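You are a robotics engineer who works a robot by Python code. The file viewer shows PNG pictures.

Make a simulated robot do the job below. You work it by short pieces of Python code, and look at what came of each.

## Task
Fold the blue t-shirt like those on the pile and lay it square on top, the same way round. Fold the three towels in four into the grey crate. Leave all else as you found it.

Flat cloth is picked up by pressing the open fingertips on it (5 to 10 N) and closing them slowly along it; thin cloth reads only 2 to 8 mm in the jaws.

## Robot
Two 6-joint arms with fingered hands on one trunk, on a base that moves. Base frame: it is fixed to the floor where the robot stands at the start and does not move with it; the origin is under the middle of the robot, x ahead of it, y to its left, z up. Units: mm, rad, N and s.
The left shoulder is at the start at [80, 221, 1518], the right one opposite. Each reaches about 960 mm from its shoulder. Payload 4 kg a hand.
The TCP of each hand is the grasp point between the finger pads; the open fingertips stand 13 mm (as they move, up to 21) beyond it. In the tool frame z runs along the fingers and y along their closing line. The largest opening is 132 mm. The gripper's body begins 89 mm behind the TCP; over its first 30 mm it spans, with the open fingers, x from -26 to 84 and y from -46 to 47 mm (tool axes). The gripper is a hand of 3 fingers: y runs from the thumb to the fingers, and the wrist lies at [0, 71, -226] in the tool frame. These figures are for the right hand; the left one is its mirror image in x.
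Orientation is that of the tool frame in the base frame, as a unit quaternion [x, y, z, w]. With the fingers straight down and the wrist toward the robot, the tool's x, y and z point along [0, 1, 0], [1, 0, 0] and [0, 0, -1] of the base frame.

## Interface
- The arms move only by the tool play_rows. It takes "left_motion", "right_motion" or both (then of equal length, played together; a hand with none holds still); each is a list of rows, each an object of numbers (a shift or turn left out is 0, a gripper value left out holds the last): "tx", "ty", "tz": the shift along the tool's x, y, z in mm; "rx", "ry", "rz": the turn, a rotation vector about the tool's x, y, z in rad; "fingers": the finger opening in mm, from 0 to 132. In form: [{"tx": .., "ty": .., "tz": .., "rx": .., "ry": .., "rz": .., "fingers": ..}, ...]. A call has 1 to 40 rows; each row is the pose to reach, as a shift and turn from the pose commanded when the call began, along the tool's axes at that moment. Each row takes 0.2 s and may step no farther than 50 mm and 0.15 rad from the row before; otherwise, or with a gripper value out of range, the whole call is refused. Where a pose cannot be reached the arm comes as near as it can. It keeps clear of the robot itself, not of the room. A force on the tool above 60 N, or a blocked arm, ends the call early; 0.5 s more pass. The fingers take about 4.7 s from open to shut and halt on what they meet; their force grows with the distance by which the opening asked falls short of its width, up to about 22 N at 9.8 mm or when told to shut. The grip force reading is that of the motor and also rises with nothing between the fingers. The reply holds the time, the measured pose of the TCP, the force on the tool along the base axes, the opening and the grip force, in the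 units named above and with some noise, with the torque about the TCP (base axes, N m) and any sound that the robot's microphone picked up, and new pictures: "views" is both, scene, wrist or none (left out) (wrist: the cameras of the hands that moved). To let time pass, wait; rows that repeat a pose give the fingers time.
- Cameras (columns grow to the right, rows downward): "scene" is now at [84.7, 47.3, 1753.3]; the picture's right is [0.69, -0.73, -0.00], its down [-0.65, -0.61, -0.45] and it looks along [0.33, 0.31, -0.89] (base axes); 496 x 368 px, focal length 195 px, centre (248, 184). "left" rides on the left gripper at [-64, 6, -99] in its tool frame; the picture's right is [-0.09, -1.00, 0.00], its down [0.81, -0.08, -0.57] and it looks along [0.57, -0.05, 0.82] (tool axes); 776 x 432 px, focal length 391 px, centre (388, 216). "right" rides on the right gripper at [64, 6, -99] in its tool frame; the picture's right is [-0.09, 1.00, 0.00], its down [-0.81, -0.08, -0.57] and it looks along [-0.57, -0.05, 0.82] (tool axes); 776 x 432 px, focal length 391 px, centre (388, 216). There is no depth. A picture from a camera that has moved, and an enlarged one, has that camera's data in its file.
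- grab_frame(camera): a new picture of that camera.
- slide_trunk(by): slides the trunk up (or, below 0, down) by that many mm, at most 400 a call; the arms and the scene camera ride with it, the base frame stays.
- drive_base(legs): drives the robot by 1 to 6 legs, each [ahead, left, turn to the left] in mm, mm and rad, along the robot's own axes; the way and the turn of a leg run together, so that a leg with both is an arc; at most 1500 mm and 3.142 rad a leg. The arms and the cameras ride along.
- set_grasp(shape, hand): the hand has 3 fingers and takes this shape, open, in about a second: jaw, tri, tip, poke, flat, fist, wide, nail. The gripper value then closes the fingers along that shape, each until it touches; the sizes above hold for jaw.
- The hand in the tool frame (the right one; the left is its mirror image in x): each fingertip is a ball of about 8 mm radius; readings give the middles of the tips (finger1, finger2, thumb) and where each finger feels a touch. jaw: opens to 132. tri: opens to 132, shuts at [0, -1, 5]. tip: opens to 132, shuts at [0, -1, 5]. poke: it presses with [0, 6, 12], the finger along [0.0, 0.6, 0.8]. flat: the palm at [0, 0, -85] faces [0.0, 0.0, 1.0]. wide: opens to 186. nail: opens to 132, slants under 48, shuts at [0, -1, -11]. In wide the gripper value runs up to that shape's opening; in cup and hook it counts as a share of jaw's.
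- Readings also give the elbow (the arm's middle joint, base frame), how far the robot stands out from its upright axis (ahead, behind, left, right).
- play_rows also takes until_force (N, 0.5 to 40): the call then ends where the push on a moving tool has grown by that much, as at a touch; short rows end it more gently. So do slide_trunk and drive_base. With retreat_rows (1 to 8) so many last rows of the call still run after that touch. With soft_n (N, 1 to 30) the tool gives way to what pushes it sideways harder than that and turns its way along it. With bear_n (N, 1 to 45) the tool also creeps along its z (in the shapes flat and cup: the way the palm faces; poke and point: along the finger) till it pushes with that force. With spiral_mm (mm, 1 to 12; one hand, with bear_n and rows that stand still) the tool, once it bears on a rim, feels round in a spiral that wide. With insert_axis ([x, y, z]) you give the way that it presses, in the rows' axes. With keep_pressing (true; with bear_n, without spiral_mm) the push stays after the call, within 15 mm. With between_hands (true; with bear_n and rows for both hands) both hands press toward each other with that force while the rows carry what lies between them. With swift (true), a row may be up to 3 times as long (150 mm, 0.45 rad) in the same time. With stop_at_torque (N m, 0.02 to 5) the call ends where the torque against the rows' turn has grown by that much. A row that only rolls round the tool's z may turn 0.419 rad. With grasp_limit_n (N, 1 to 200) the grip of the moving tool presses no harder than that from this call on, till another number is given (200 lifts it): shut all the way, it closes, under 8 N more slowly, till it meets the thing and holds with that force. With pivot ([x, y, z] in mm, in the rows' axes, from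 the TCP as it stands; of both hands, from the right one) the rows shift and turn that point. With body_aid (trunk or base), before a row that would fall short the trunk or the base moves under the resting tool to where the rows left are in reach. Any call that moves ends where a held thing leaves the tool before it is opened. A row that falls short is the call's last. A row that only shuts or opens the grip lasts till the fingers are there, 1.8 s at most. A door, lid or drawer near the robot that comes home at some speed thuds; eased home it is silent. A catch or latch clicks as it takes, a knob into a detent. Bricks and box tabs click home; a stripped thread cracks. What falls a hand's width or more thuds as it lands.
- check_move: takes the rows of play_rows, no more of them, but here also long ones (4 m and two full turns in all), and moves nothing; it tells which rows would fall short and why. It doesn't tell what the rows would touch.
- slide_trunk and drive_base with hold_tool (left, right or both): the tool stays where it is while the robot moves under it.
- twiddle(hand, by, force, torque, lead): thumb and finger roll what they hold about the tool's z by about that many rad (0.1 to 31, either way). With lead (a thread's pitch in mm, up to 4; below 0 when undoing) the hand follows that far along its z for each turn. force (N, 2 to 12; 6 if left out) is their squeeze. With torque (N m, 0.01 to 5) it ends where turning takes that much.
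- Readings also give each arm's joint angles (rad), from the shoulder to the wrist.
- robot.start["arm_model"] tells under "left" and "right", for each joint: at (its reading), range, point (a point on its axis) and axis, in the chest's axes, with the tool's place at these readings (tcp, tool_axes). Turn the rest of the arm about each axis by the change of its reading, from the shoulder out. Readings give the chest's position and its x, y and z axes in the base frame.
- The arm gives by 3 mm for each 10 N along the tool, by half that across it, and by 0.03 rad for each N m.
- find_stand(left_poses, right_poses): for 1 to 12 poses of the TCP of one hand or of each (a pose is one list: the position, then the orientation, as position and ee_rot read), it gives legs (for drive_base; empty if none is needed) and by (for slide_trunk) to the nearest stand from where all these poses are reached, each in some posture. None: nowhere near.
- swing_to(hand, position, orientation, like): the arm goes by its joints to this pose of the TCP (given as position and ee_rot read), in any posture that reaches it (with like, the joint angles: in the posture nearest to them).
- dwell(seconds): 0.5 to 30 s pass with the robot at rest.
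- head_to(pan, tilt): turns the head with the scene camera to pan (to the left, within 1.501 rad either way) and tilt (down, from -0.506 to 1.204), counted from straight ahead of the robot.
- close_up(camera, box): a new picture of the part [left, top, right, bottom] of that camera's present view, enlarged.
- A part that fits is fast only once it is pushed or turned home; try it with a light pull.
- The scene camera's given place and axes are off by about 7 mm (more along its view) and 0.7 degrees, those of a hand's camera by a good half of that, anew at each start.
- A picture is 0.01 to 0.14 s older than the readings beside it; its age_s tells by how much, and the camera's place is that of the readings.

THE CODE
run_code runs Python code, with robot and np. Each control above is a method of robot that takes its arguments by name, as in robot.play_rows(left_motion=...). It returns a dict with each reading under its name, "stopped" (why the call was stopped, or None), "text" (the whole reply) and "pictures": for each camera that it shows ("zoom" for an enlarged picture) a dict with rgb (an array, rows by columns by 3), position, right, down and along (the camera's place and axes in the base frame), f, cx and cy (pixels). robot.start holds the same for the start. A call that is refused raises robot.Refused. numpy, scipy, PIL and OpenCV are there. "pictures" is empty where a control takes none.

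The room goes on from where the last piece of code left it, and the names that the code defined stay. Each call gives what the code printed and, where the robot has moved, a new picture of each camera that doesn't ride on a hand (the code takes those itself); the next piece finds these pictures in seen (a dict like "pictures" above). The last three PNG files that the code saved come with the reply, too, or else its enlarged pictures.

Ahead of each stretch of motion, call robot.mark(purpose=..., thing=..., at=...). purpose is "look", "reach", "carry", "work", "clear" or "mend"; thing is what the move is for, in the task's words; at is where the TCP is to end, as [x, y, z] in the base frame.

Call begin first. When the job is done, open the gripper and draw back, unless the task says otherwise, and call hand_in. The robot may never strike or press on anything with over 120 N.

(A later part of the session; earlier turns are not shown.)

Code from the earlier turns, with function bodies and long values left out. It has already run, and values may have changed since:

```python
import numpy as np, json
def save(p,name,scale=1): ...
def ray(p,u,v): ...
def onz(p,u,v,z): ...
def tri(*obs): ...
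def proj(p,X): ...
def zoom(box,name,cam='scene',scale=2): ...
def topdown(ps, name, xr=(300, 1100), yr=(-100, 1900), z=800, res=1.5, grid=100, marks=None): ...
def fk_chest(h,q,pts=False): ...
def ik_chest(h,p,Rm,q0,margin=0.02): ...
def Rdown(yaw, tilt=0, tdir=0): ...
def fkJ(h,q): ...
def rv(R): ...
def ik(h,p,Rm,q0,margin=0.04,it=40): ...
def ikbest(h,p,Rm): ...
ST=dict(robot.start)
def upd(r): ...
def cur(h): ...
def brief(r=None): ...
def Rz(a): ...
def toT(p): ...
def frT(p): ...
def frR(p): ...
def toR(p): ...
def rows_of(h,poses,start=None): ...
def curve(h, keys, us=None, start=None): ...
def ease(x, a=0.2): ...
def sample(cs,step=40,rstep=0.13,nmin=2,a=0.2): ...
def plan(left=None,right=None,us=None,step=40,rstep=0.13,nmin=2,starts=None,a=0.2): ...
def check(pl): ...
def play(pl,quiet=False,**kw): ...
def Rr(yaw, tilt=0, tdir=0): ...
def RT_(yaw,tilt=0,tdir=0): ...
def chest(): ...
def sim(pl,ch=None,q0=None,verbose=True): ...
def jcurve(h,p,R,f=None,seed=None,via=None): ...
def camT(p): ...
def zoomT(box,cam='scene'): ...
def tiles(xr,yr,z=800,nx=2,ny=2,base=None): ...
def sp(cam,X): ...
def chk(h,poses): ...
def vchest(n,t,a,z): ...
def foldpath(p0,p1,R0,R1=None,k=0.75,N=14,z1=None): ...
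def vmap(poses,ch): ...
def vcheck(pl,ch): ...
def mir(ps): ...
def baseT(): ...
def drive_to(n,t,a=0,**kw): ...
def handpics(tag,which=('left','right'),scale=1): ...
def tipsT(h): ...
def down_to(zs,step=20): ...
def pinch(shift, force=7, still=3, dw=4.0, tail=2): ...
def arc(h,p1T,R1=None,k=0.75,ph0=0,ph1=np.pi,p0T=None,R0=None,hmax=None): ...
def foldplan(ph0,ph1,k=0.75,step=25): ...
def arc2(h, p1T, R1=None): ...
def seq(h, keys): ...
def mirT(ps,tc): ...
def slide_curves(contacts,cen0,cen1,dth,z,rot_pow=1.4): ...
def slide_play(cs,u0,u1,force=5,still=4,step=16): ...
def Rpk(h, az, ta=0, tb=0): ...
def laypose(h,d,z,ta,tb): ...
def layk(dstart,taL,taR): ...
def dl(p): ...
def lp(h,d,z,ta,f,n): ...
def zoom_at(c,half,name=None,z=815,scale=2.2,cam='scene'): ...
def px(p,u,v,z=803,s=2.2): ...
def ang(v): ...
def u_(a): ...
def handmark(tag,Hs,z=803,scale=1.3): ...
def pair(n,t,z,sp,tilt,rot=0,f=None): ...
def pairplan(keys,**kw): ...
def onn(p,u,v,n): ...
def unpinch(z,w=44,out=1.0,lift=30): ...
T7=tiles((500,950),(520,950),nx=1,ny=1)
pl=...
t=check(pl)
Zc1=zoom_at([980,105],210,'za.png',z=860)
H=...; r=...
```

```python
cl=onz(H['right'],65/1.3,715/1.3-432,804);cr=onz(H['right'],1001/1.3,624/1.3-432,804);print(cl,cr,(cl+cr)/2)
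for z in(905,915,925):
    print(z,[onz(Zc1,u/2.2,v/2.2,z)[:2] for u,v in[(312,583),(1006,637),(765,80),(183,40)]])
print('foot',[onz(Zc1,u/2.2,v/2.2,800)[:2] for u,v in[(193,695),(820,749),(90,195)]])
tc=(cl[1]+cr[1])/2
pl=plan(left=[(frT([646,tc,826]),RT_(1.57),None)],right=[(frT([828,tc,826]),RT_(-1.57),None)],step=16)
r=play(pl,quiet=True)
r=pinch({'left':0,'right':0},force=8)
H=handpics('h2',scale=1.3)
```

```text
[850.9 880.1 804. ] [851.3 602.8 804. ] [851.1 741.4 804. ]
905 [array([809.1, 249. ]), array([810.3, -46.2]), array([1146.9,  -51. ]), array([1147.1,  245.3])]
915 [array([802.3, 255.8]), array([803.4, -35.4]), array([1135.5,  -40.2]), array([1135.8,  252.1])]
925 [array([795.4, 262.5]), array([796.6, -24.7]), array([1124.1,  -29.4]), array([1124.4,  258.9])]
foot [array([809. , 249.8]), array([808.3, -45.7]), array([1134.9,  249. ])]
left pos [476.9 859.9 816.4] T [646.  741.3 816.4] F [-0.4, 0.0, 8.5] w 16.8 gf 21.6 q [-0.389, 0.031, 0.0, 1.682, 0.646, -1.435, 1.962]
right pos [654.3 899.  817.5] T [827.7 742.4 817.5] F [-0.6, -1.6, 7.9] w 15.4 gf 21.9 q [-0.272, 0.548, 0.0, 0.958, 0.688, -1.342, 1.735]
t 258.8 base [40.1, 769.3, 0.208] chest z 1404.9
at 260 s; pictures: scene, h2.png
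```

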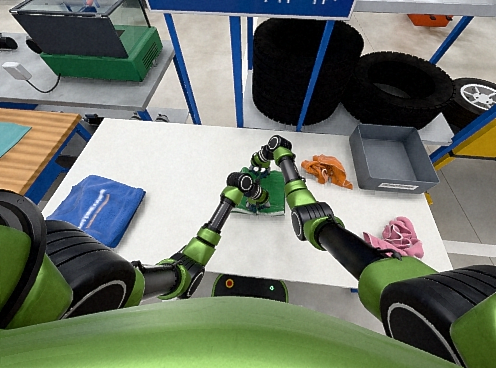

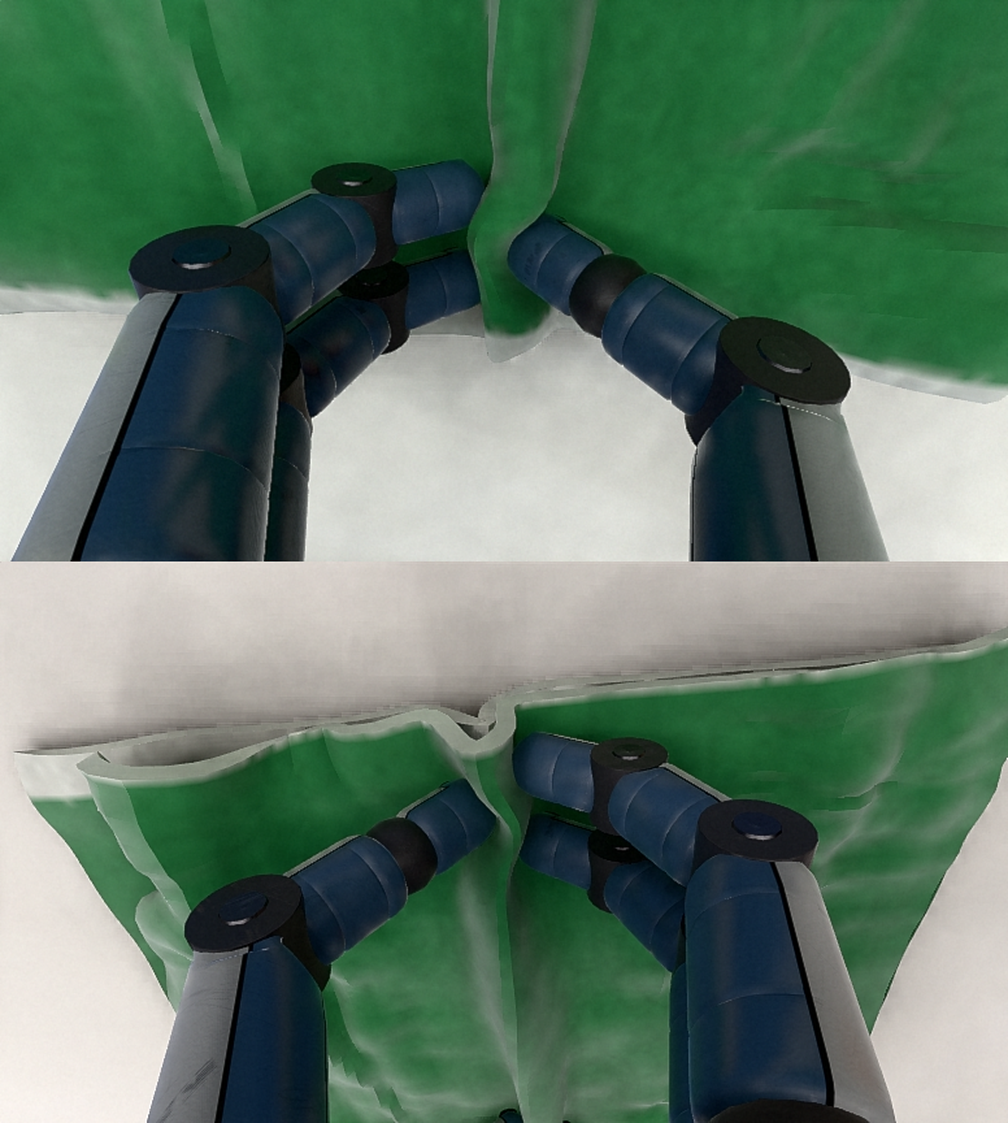

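```python
SPN=182
def cratepose(h,t,z,nc=975,tb=None,ta=0):
    n=nc+(SPN/2 if h=='right' else -SPN/2)
    if tb is None: tb=0.25 if h=='right' else 0.0
    return (frT([n,t,z]),Rpk(h,np.pi/2,ta,tb),None)
sd2={'left':[-0.6,0.4,0,1.3,0.6,-1.5,2.1],'right':[0,0.7,0,0.9,0.6,-1.5,1.6]}
for n0,t0 in[(330,290),(330,260)]:
  for zc,K in[(1535,[(180,1090),(180,1000)]),(1445,[(180,1000),(180,965),(140,930)]),(1405,[(180,960),(140,930),(80,875),(40,830),(25,830)]),(1368,[(180,960),(140,930),(80,875),(40,830),(25,830)])]:
    pl={h:[cratepose(h,*k) for k in K] for h in('left','right')}
    res=sim(pl,vchest(n0,t0,0,zc),sd2,verbose=False)
    print(n0,t0,zc,{h:(np.round(res[h][0]).tolist(),round(res[h][2][:,2,2].min())) for h in res})
pl={h:[(frT(toT(cur(h)[0])+[0,0,145]),Rpk(h,np.pi/2,0,0.2 if h=='right' else 0.08),None)] for h in('left','right')}
pl=plan(**pl,step=22);sim(pl);print(check(pl).split('\n')[0])
```

```text
330 290 1535 {'left': ([0.0, 0.0], 1214), 'right': ([0.0, 0.0], 1265)}
330 290 1445 {'left': ([0.0, 0.0, 0.0], 1128), 'right': ([0.0, 0.0, 0.0], 1171)}
330 290 1405 {'left': ([0.0, 0.0, 0.0, 0.0, 0.0], 1092), 'right': ([0.0, 0.0, 0.0, 0.0, 0.0], 1131)}
330 290 1368 {'left': ([0.0, 0.0, 0.0, 0.0, 0.0], 1062), 'right': ([0.0, 0.0, 0.0, 0.0, 0.0], 1096)}
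330 260 1535 {'left': ([0.0, 0.0], 1207), 'right': ([0.0, 0.0], 1267)}
330 260 1445 {'left': ([0.0, 0.0, 0.0], 1120), 'right': ([0.0, 0.0, 0.0], 1172)}
330 260 1405 {'left': ([0.0, 0.0, 0.0, 0.0, 0.0], 1085), 'right': ([0.0, 0.0, 0.0, 0.0, 0.0], 1132)}
330 260 1368 {'left': ([0.0, 0.0, 0.0, 0.0, 0.0], 1055), 'right': ([0.0, 0.0, 0.0, 0.0, 0.0], 1094)}
left n 9 maxerr 0.0 at 8 q end [-0.4, 0.09, 0.0, 2.04, 0.62, -1.72, 2.17] q6min -1.72 elbow zmin 1032
right n 9 maxerr 0.0 at 8 q end [-0.29, 0.46, 0.0, 1.51, 0.61, -1.56, 1.92] q6min -1.56 elbow zmin 1085
every row is in reach
at 260 s; pictures: scene
```

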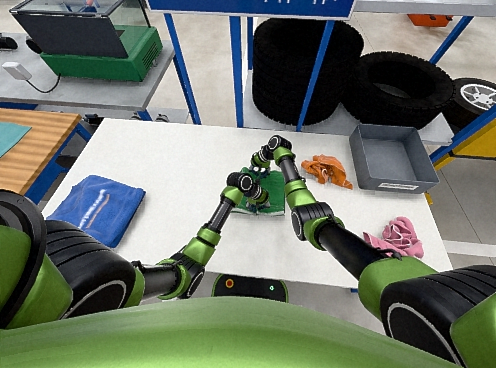

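```python
robot.mark(purpose='carry',thing='green towel, folded in four',at=cratepose('right',40,830)[0].tolist())
r=play(pl)
if not r['stopped']:
    r=upd(robot.slide_trunk(by=130));brief(r)
    H=handpics('h3',scale=1.0)
    if not r['stopped']:
        r=drive_to(325,295);brief(r)
        p=zoomT([170,90,380,260]);save(p,'za.png',2.2)
```

```text
left pos [476.8 859.2 958.1] T [645.8 740.6 958.1] F [0.5, -1.4, 0.1] w 15.4 gf 21.9 q [-0.41, 0.079, 0.0, 2.054, 0.607, -1.716, 2.173]
right pos [654.3 898.1 959.3] T [827.5 741.6 959.3] F [-3.3, -1.5, -0.3] w 14.3 gf 21.6 q [-0.291, 0.436, 0.0, 1.541, 0.614, -1.562, 1.918]
t 262.1 base [40.1, 769.3, 0.208] chest z 1404.8
left pos [ 477.1  859.2 1087.4] T [ 646.1  740.5 1087.4] F [1.1, -1.4, -0.1] w 15.4 gf 22.2 q [-0.41, 0.079, 0.0, 2.053, 0.607, -1.714, 2.173]
right pos [ 654.3  898.  1088.5] T [ 827.5  741.5 1088.5] F [-2.2, -1.0, -0.9] w 14.3 gf 22.5 q [-0.291, 0.436, 0.0, 1.539, 0.614, -1.56, 1.916]
t 264.4 base [40.1, 769.3, 0.208] chest z 1534.7
baseT [325.2 298.5] -0.006
left pos [ 692.8  449.3 1088.2] T [ 771.4  294.6 1088.2] F [0.8, -2.1, -0.3] w 15.4 gf 21.7 q [-0.41, 0.08, 0.0, 2.053, 0.607, -1.716, 2.175]
right pos [ 870.1  487.8 1089.1] T [ 952.8  295.2 1089.1] F [-3.0, -1.5, -0.1] w 14.3 gf 22.3 q [-0.29, 0.436, 0.0, 1.541, 0.614, -1.562, 1.916]
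t 268.7 base [255.6, 359.9, 0.205] chest z 1534.7
at 269 s; pictures: scene, h3.png, za.png
```

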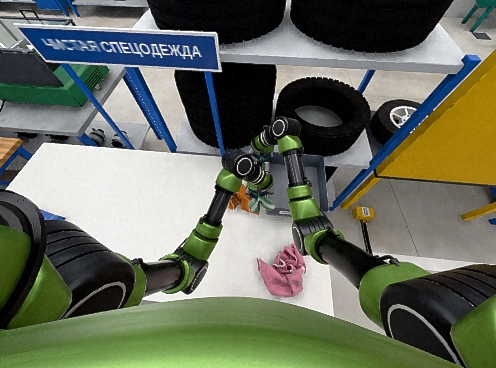

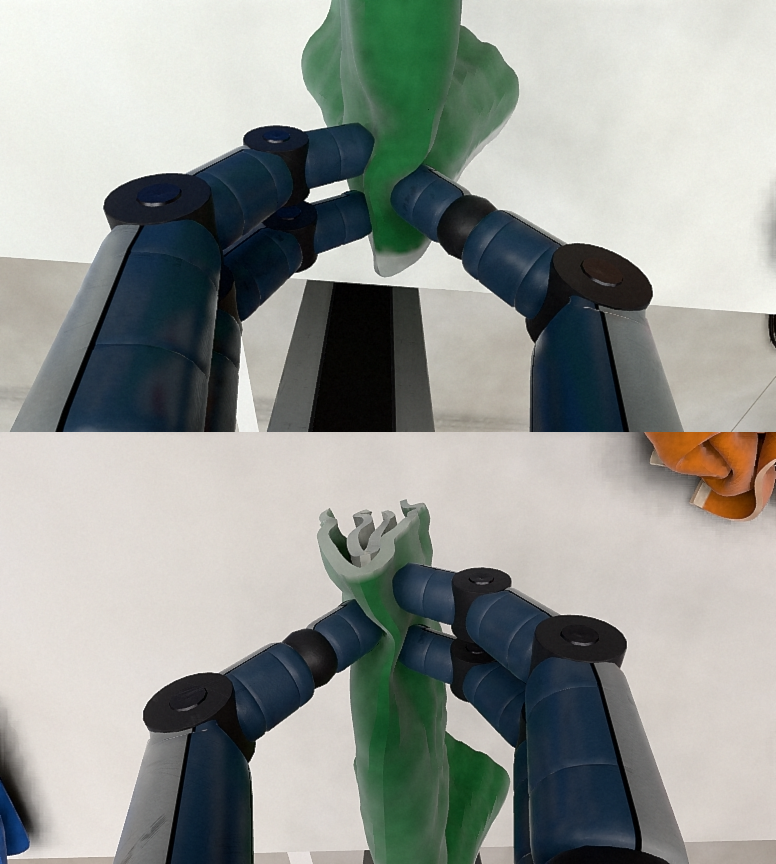

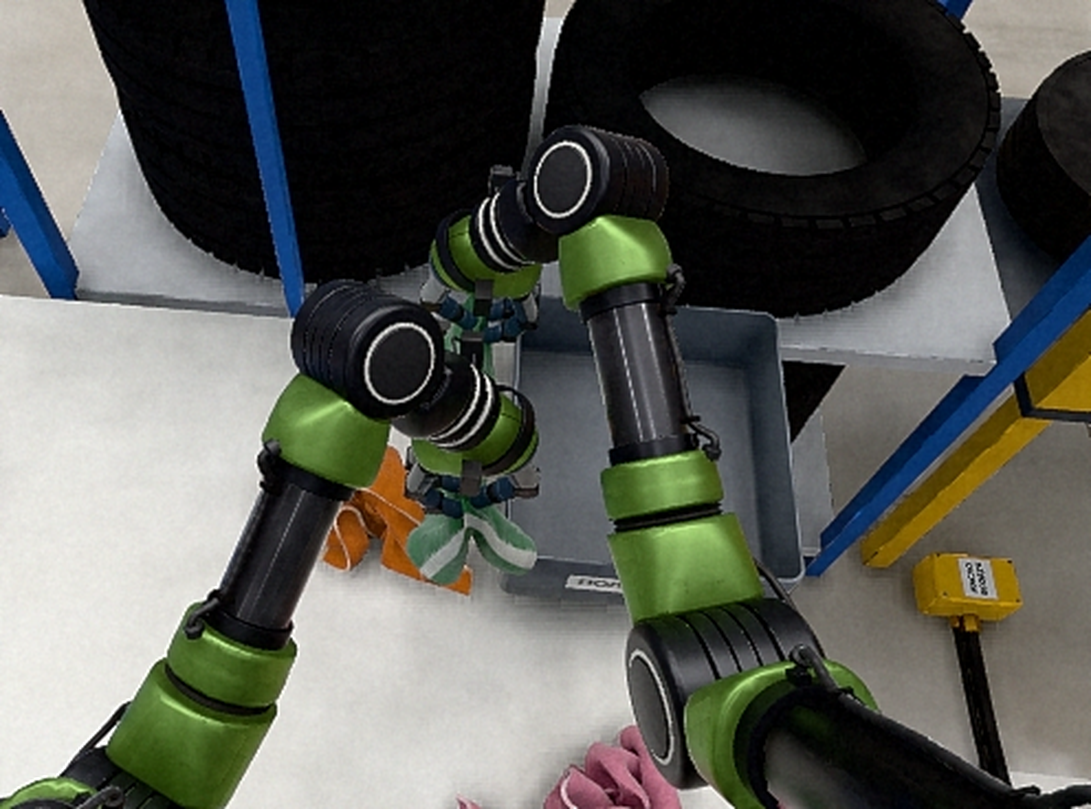

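```python
def crateplan(K,step=20):
    return plan(**{h:[cratepose(h,k[0],k[1],tb=(k[2] if h=='right' else k[3])) for k in K] for h in('left','right')},step=step,rstep=0.08)
pl=crateplan([(318,1032,0.22,0.06)],25);sim(pl);r=play(pl,quiet=True)
r=upd(robot.slide_trunk(by=-130,hold_tool='both'));brief(r)
H=handpics('h2')
pl=crateplan([(250,1008,0.22,0.04),(200,968,0.22,0.02),(140,910,0.24,0)]);sim(pl);t=check(pl);print(t.split('\n')[0])
if t.startswith('every'):
    r=play(pl)
    H=handpics('h3')
    p=zoomT([220,110,380,240]);save(p,'za.png',2.2)
```

```text
left n 7 maxerr 1.7 at 6 q end [-0.26, 0.3, 0.0, 1.59, 0.65, -1.6, 1.93] q6min -1.71 elbow zmin 1166
right n 7 maxerr 1.7 at 1 q end [-0.28, 0.81, 0.0, 0.72, 0.67, -1.2, 1.62] q6min -1.53 elbow zmin 1217
left pos [ 798.1  496.9 1032.5] T [ 884.3  319.2 1032.5] F [1.1, -1.0, -0.1] w 15.4 gf 22.0 q [-0.267, 0.415, 0.0, 1.822, 0.689, -1.876, 2.152]
right pos [ 975.7  535.2 1032.8] T [1066.   319.5 1032.8] F [-2.7, -1.5, 0.3] w 14.3 gf 22.3 q [-0.279, 0.808, 0.0, 1.112, 0.609, -1.503, 1.859]
t 275.5 base [255.6, 359.9, 0.205] chest z 1405.4
left n 15 maxerr 0.3 at 2 q end [-0.57, 0.54, 0.0, 1.23, 0.58, -1.38, 2.14] q6min -1.86 elbow zmin 1079
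right n 15 maxerr 0.3 at 7 q end [0.01, 0.68, 0.0, 0.97, 0.7, -1.46, 1.47] q6min -1.54 elbow zmin 1138
every row is in reach
left pos [835.5 320.4 910. ] T [884.  138.8 910. ] F [1.5, -0.4, 0.3] w 15.4 gf 21.9 q [-0.571, 0.538, 0.0, 1.246, 0.579, -1.393, 2.157]
right pos [1013.   357.7  909.8] T [1065.4  138.1  909.8] F [-4.0, -1.4, -0.3] w 14.3 gf 22.4 q [0.009, 0.665, 0.0, 1.012, 0.702, -1.48, 1.471]
t 278.9 base [255.6, 359.9, 0.205] chest z 1405.3
at 279 s; pictures: scene, h2.png, h3.png, za.png
```

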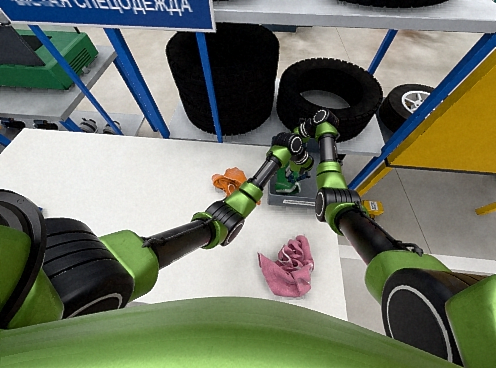

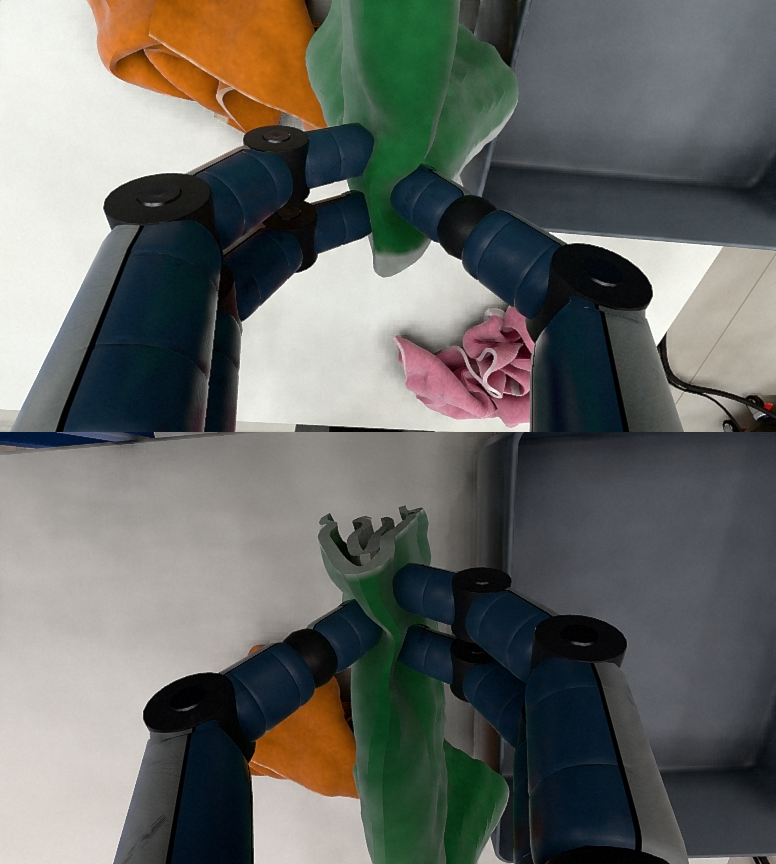

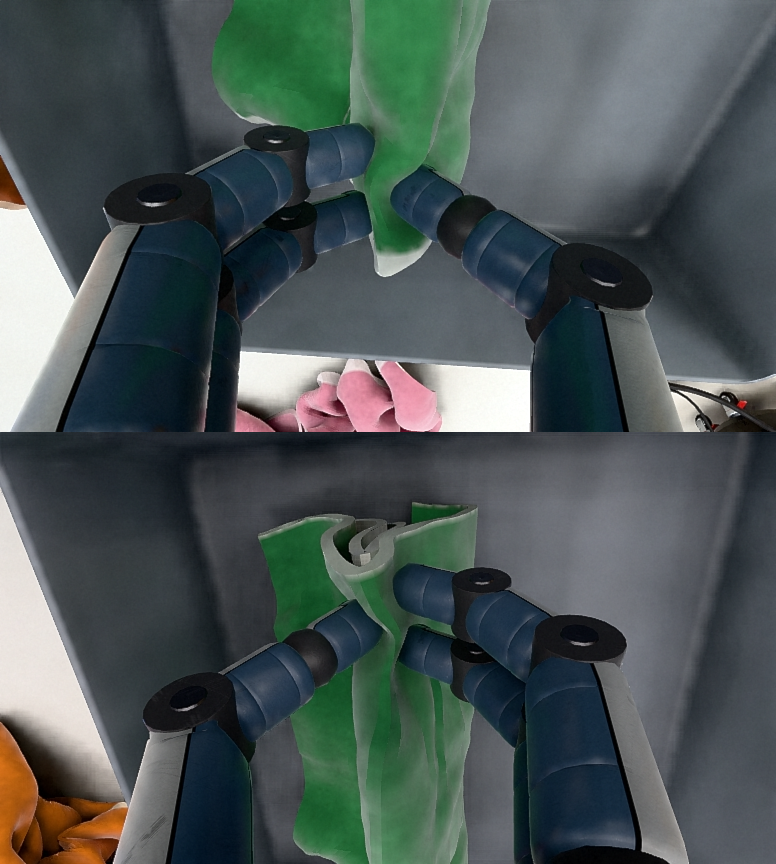

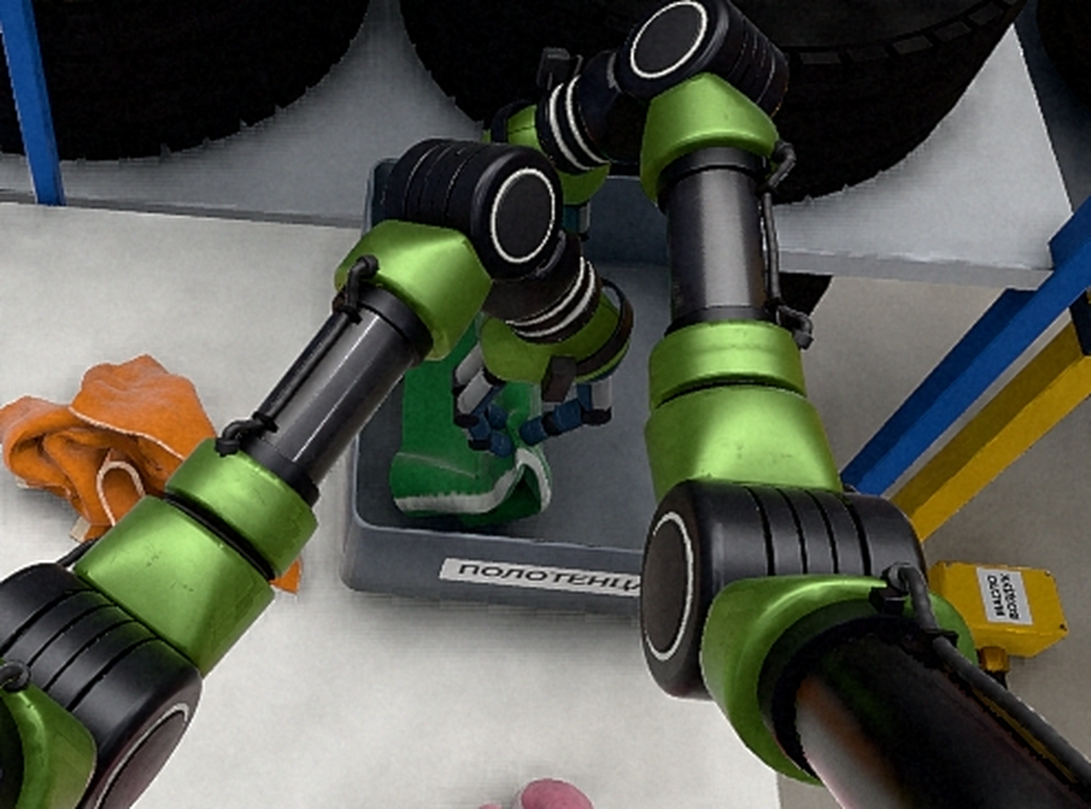

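```python
SPN=179
pl=crateplan([(100,880,0.25,0),(72,850,0.25,0),(58,834,0.25,0)],14);sim(pl)
r=play(pl)
H=handpics('h3',scale=1.3)
p=zoomT([240,130,360,220]);save(p,'za.png',2.2)
```

```text
left n 10 maxerr 0.2 at 1 q end [-0.68, 0.77, 0.0, 0.6, 0.64, -0.99, 2.0] q6min -1.38 elbow zmin 1106
right n 10 maxerr 0.3 at 3 q end [0.14, 0.75, 0.0, 0.62, 0.75, -1.33, 1.17] q6min -1.46 elbow zmin 1136
left pos [855.  242.3 834.4] T [886.8  58.3 834.4] F [-0.1, -0.9, 2.6] w 15.4 gf 22.6 q [-0.679, 0.754, 0.0, 0.644, 0.632, -1.005, 2.011]
right pos [1029.5  279.4  834.5] T [1065.2   58.1  834.5] F [-2.0, -1.1, 1.1] w 14.3 gf 21.9 q [0.141, 0.724, 0.0, 0.681, 0.747, -1.346, 1.183]
t 281.4 base [255.6, 359.9, 0.205] chest z 1405.3
at 281 s; pictures: scene, h3.png, za.png
```

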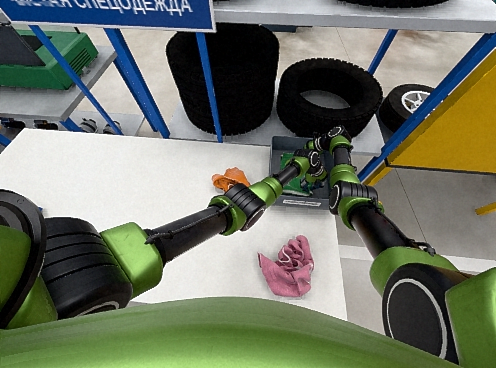

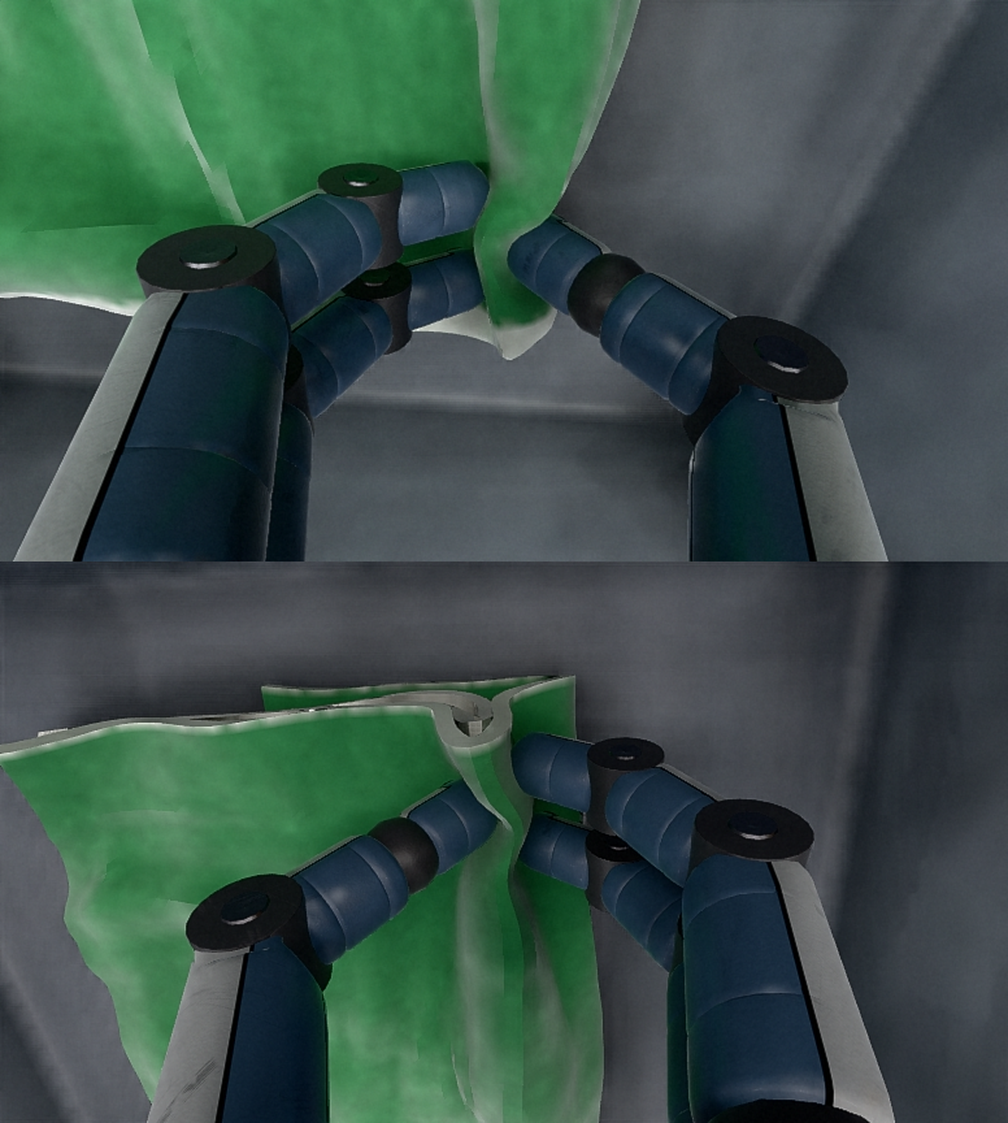

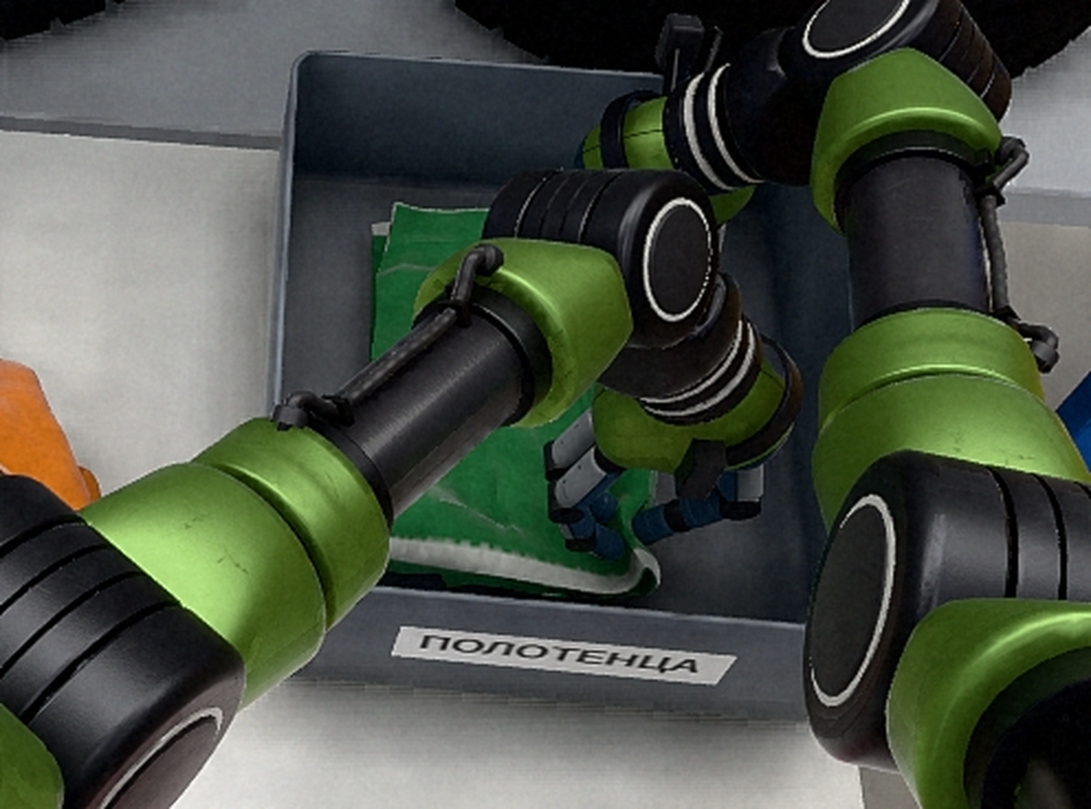

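```python
def crateplan(K,step=20,nc=975):
    # K: (t,z,tb_right,tb_left,ta)
    return plan(**{h:[cratepose(h,k[0],k[1],nc=nc,tb=(k[2] if h=='right' else k[3]),ta=(k[4] if len(k)>4 else 0)) for k in K] for h in('left','right')},step=step,rstep=0.08)
pl=crateplan([(95,905,0.22,0.02,0.15),(135,955,0.2,0.05,0.45),(160,962,0.2,0.05,0.6)],18);sim(pl);t=check(pl);print(t.split('\n')[0])
if t.startswith('every'):
    robot.mark(purpose='mend',thing='green towel, uneven layers',at=pl['right'][-1][0].tolist())
    r=play(pl)
    H=handpics('h3',scale=1.3)
    p=zoomT([240,115,370,220]);save(p,'za.png',2.2)
```

```text
left n 16 maxerr 0.2 at 13 q end [-0.73, 0.78, 0.0, 0.97, 0.04, -1.64, 2.31] q6min -1.64 elbow zmin 1141
right n 16 maxerr 0.3 at 13 q end [0.15, 0.84, 0.0, 0.61, 1.29, -1.63, 1.22] q6min -1.63 elbow zmin 1150
every row is in reach
left pos [831.5 342.  962.3] T [884.6 160.7 962.3] F [0.4, 0.7, 0.0] w 13.6 gf 21.7 q [-0.738, 0.763, 0.0, 1.005, 0.035, -1.662, 2.318]
right pos [1007.2  380.1  961.4] T [1064.4  161.3  961.4] F [-1.1, -2.8, 0.0] w 11.5 gf 21.8 q [0.154, 0.815, 0.0, 0.67, 1.293, -1.646, 1.253]
t 286.0 base [255.6, 359.9, 0.205] chest z 1405.3
at 286 s; pictures: scene, h3.png, za.png
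```

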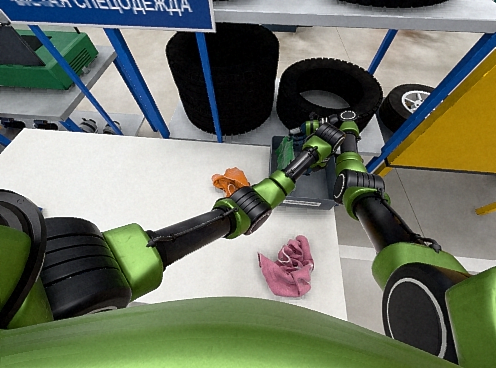

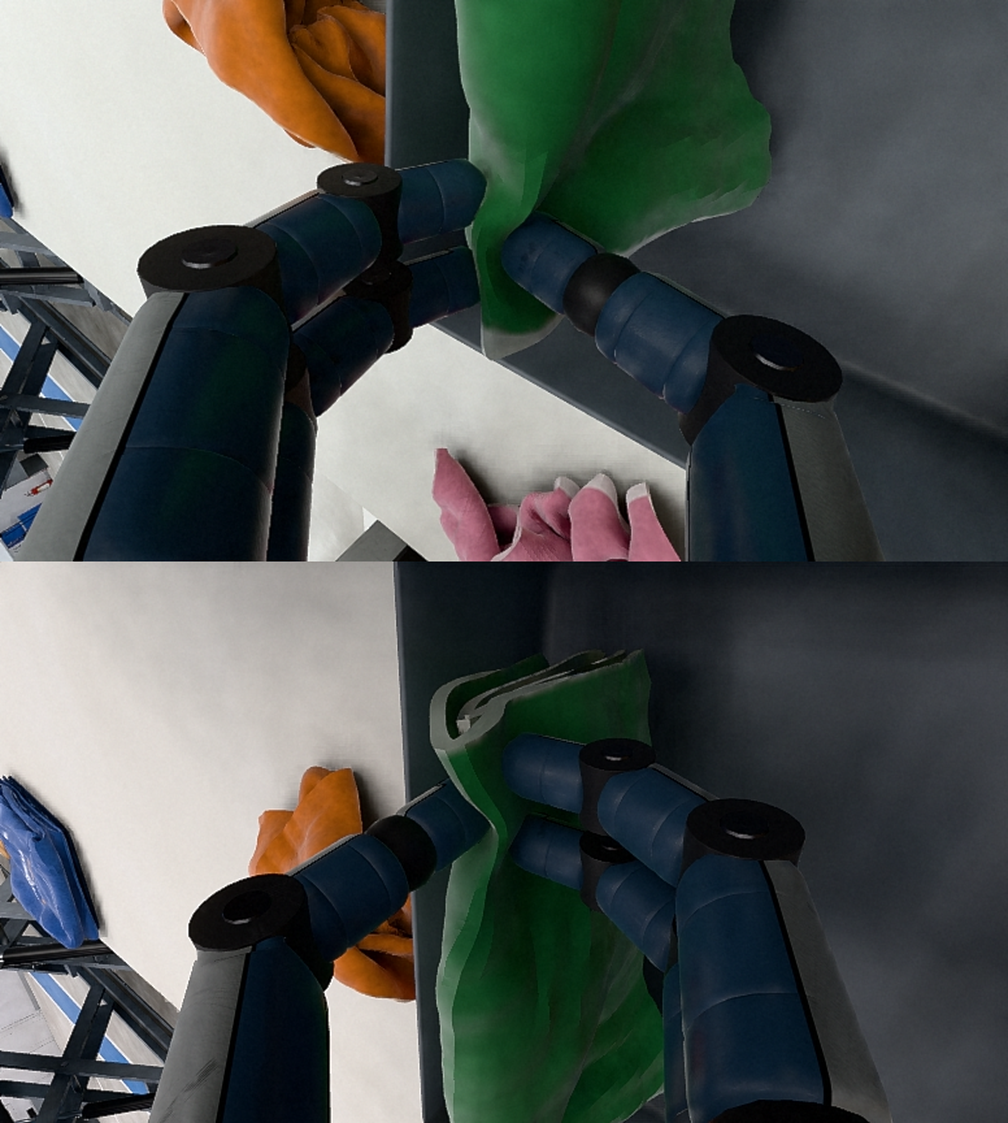

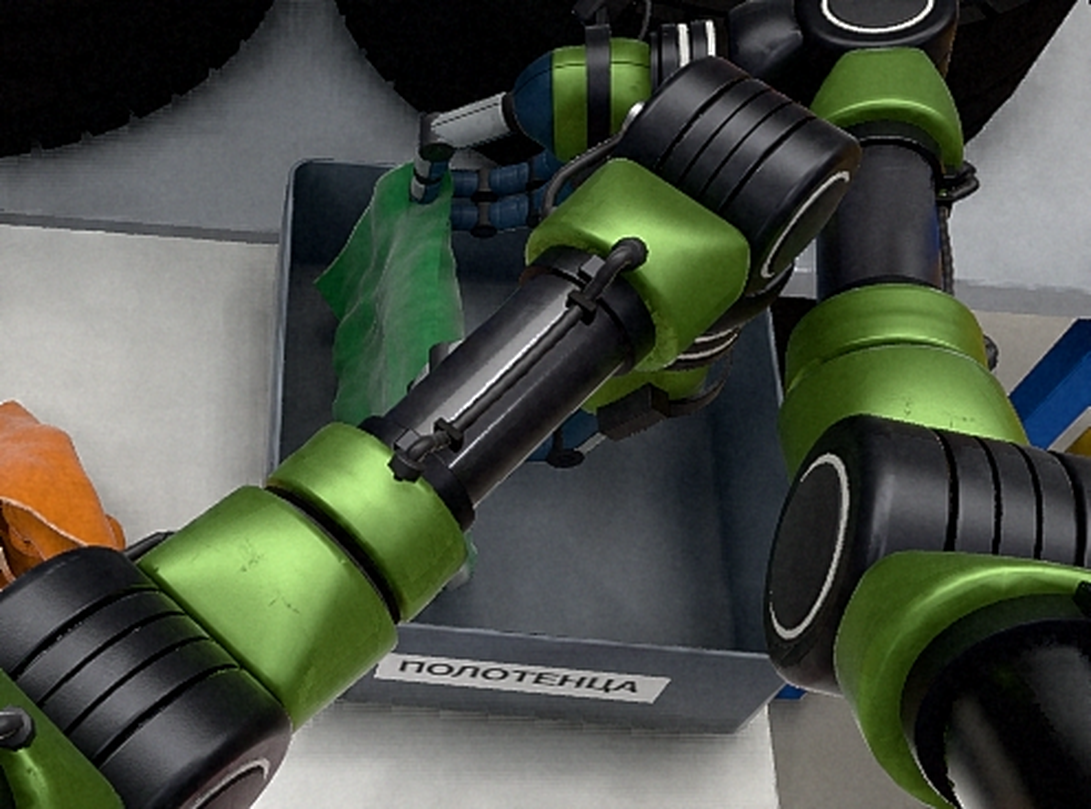

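```python
print('near lead',tri((p,462/2.2,585/2.2),(H['left'],760/1.3,195/1.3)))
print('far top',tri((p,317/2.2,283/2.2),(H['right'],543/1.3,655/1.3-432)))
for uv in [(645,652),(600,652)]: print('far',onz(H['right'],uv[0]/1.3,uv[1]/1.3-432,822))
print('near',onz(H['left'],770/1.3,150/1.3,825))
```

```text
near lead (array([875.6, 125.4, 828.3]), [2.3, 2.3])
far top (array([1088.5,  222.9,  844.3]), [1.4, 1.4])
far [1090.3  183.5  822. ]
far [1088.8  204.6  822. ]
near [892.  126.6 825. ]
at 286 s; pictures: none, as the robot has not moved
```

```python
SPN=178
pl=crateplan([(200,965,0.2,0.05,0.6),(218,955,0.2,0.05,0.6),(200,937,0.2,0.04,0.58),(168,915,0.2,0.03,0.5),(105,868,0.22,0,0.28),(45,835,0.25,0,0.03)],13);sim(pl);t=check(pl);print(t.split('\n')[0])
if t.startswith('every'):
    robot.mark(purpose='carry',thing='green towel, folded in four',at=pl['right'][-1][0].tolist())
    r=play(pl)
    H=handpics('h3',scale=1.3)
    p=zoomT([240,130,360,220]);save(p,'za.png',2.2)
```

```text
left n 32 maxerr 0.3 at 21 q end [-0.7, 0.88, 0.0, 0.41, 0.63, -0.92, 1.98] q6min -1.74 elbow zmin 1129
right n 32 maxerr 0.3 at 0 q end [0.17, 0.78, 0.0, 0.57, 0.79, -1.35, 1.12] q6min -1.63 elbow zmin 1163
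every row is in reach
left pos [857.  229.2 834.3] T [886.   45.1 834.3] F [0.4, -1.0, 2.0] w 12.2 gf 21.9 q [-0.705, 0.838, 0.0, 0.494, 0.609, -0.948, 2.014]
right pos [1030.4  266.6  835.5] T [1063.4   45.4  835.5] F [-1.4, -1.3, 0.7] w 10.8 gf 22.2 q [0.175, 0.737, 0.0, 0.653, 0.778, -1.374, 1.138]
t 293.8 base [255.6, 359.9, 0.205] chest z 1405.3
at 294 s; pictures: scene, h3.png, za.png
```

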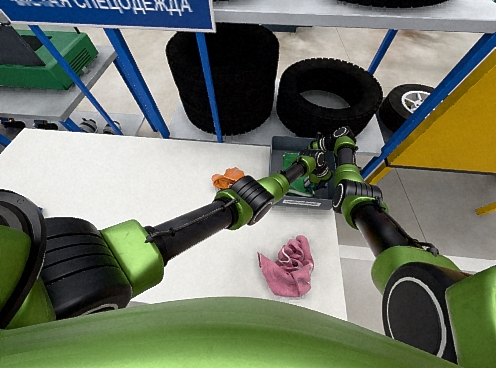

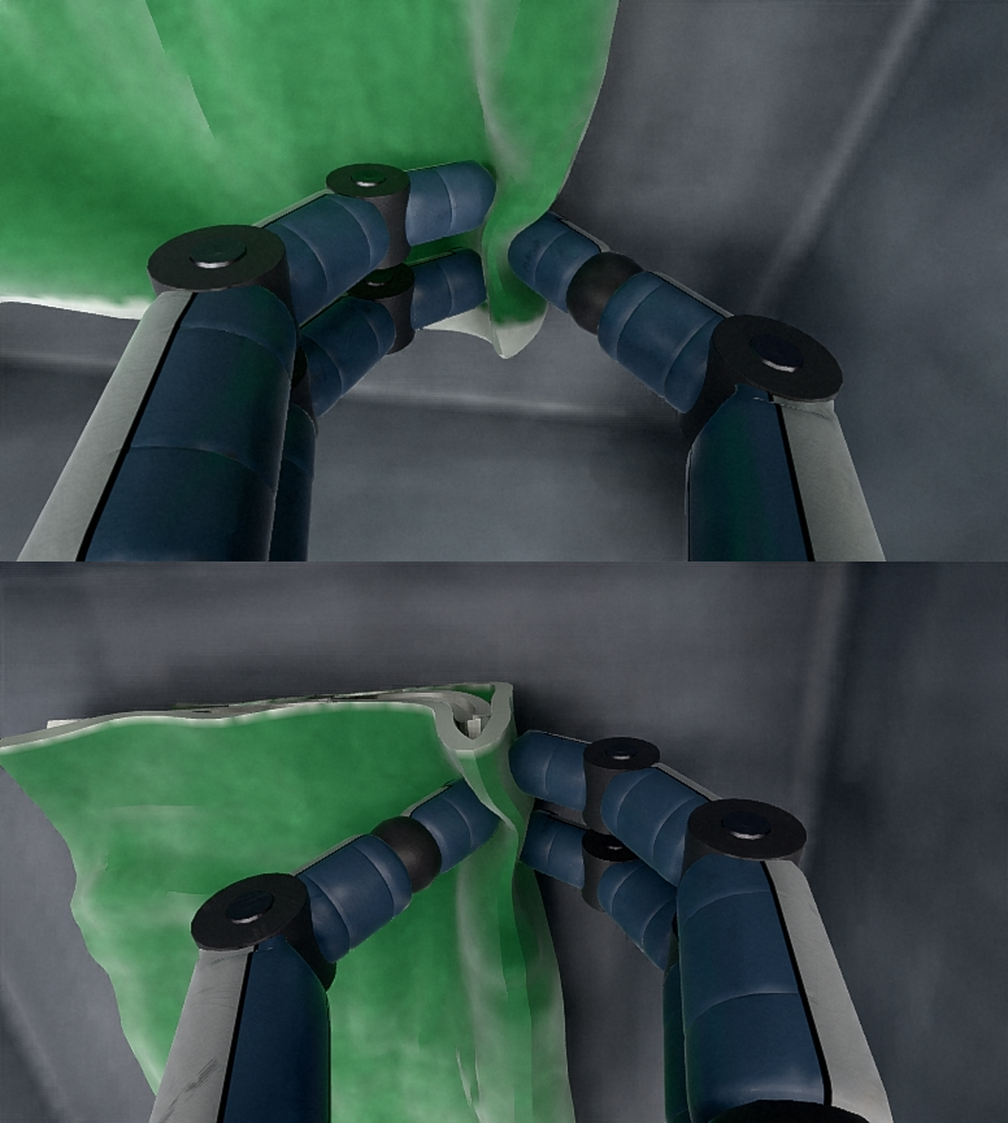

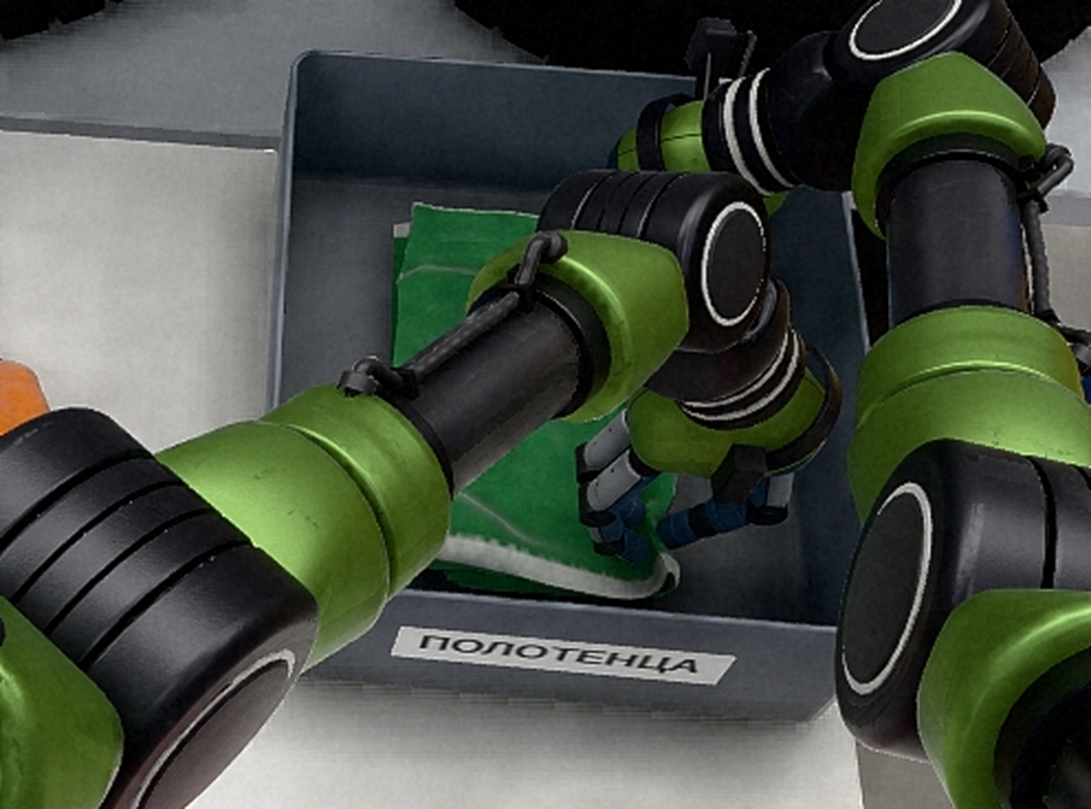

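```python
def cp(h,t,z,f,n,nc=975):
    p,R,_=cratepose(h,t,z,nc=nc);return (toT(p),R,f,n)
pl={h:seq(h,[cp(h,32,835,34,6),cp(h,27,845,34,2),cp(h,32,880,34,2),cp(h,45,925,34,2),cp(h,60,960,34,1)]) for h in('left','right')}
sim(pl);t=check(pl);print(t.split('\n')[0])
robot.mark(purpose='clear',thing='green towel in the crate',at=frT([720,680,990]).tolist())
r=play(pl)
pl=plan(left=[(frT([850,300,1000]),RT_(1.8),None),(frT([740,700,990]),RT_(2.5),None)],right=[(frT([960,20,990]),RT_(-1.8,0.1),None),(frT([780,-130,990]),RT_(-2.4),None)],us=[0.4,1],step=46)
sim(pl);t=check(pl);print(t.split('\n')[0])
if t.startswith('every'):
    r=play(pl)
    Zc2=zoom_at([980,100],190,'za.png',z=850);Zo=zoom_at([900,405],135,'zb.png')
    Zk=zoom_at([560,160],140,'zc.png')
```

```text
left n 13 maxerr 0.3 at 3 q end [-0.67, 0.71, 0.0, 1.08, 0.54, -1.35, 2.25] q6min -1.35 elbow zmin 1147
right n 13 maxerr 0.1 at 6 q end [0.13, 0.7, 0.0, 1.1, 0.72, -1.64, 1.45] q6min -1.64 elbow zmin 1141
left hand would fall short: row 13 (row 13: the arm would meet the other arm; short by 13.0 mm and 0.0 rad; the last pose is in reach with the trunk moved by -150.0 mm; with body_aid the robot looks for a place from which the rows are in reach)
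left pos [854.7 239.  948.2] T [885.8  55.1 948.2] F [-0.5, -2.0, 0.0] w 33.9 gf 0.0 q [-0.681, 0.712, 0.0, 1.058, 0.545, -1.321, 2.236]
right pos [1028.5  280.5  959.4] T [1064.4   59.4  959.4] F [-1.5, -1.0, -0.5] w 34.3 gf 0.0 q [0.138, 0.675, 0.0, 1.134, 0.726, -1.642, 1.461]
t 297.1 base [255.6, 359.9, 0.205] chest z 1405.3
left n 20 maxerr 0.0 at 19 q end [0.69, 0.08, 0.0, 2.15, 0.73, -1.93, 2.19] q6min -1.93 elbow zmin 1034
right n 20 maxerr 0.2 at 2 q end [0.66, 0.2, 0.0, 2.0, 0.75, -1.94, 2.12] q6min -1.94 elbow zmin 1045
every row is in reach
left pos [578.1 838.8 988.1] T [740.6 699.5 988.1] F [-0.3, -1.7, 1.3] w 33.9 gf 0.1 q [0.688, 0.066, 0.0, 2.166, 0.733, -1.92, 2.19]
right pos [790.5  36.1 991.4] T [ 780.6 -129.9  991.4] F [-0.6, -0.5, 0.5] w 34.3 gf 0.0 q [0.661, 0.201, 0.0, 2.007, 0.747, -1.948, 2.114]
t 302.4 base [255.6, 359.9, 0.205] chest z 1405.3
at 302 s; pictures: scene, za.png, zb.png, zc.png
```

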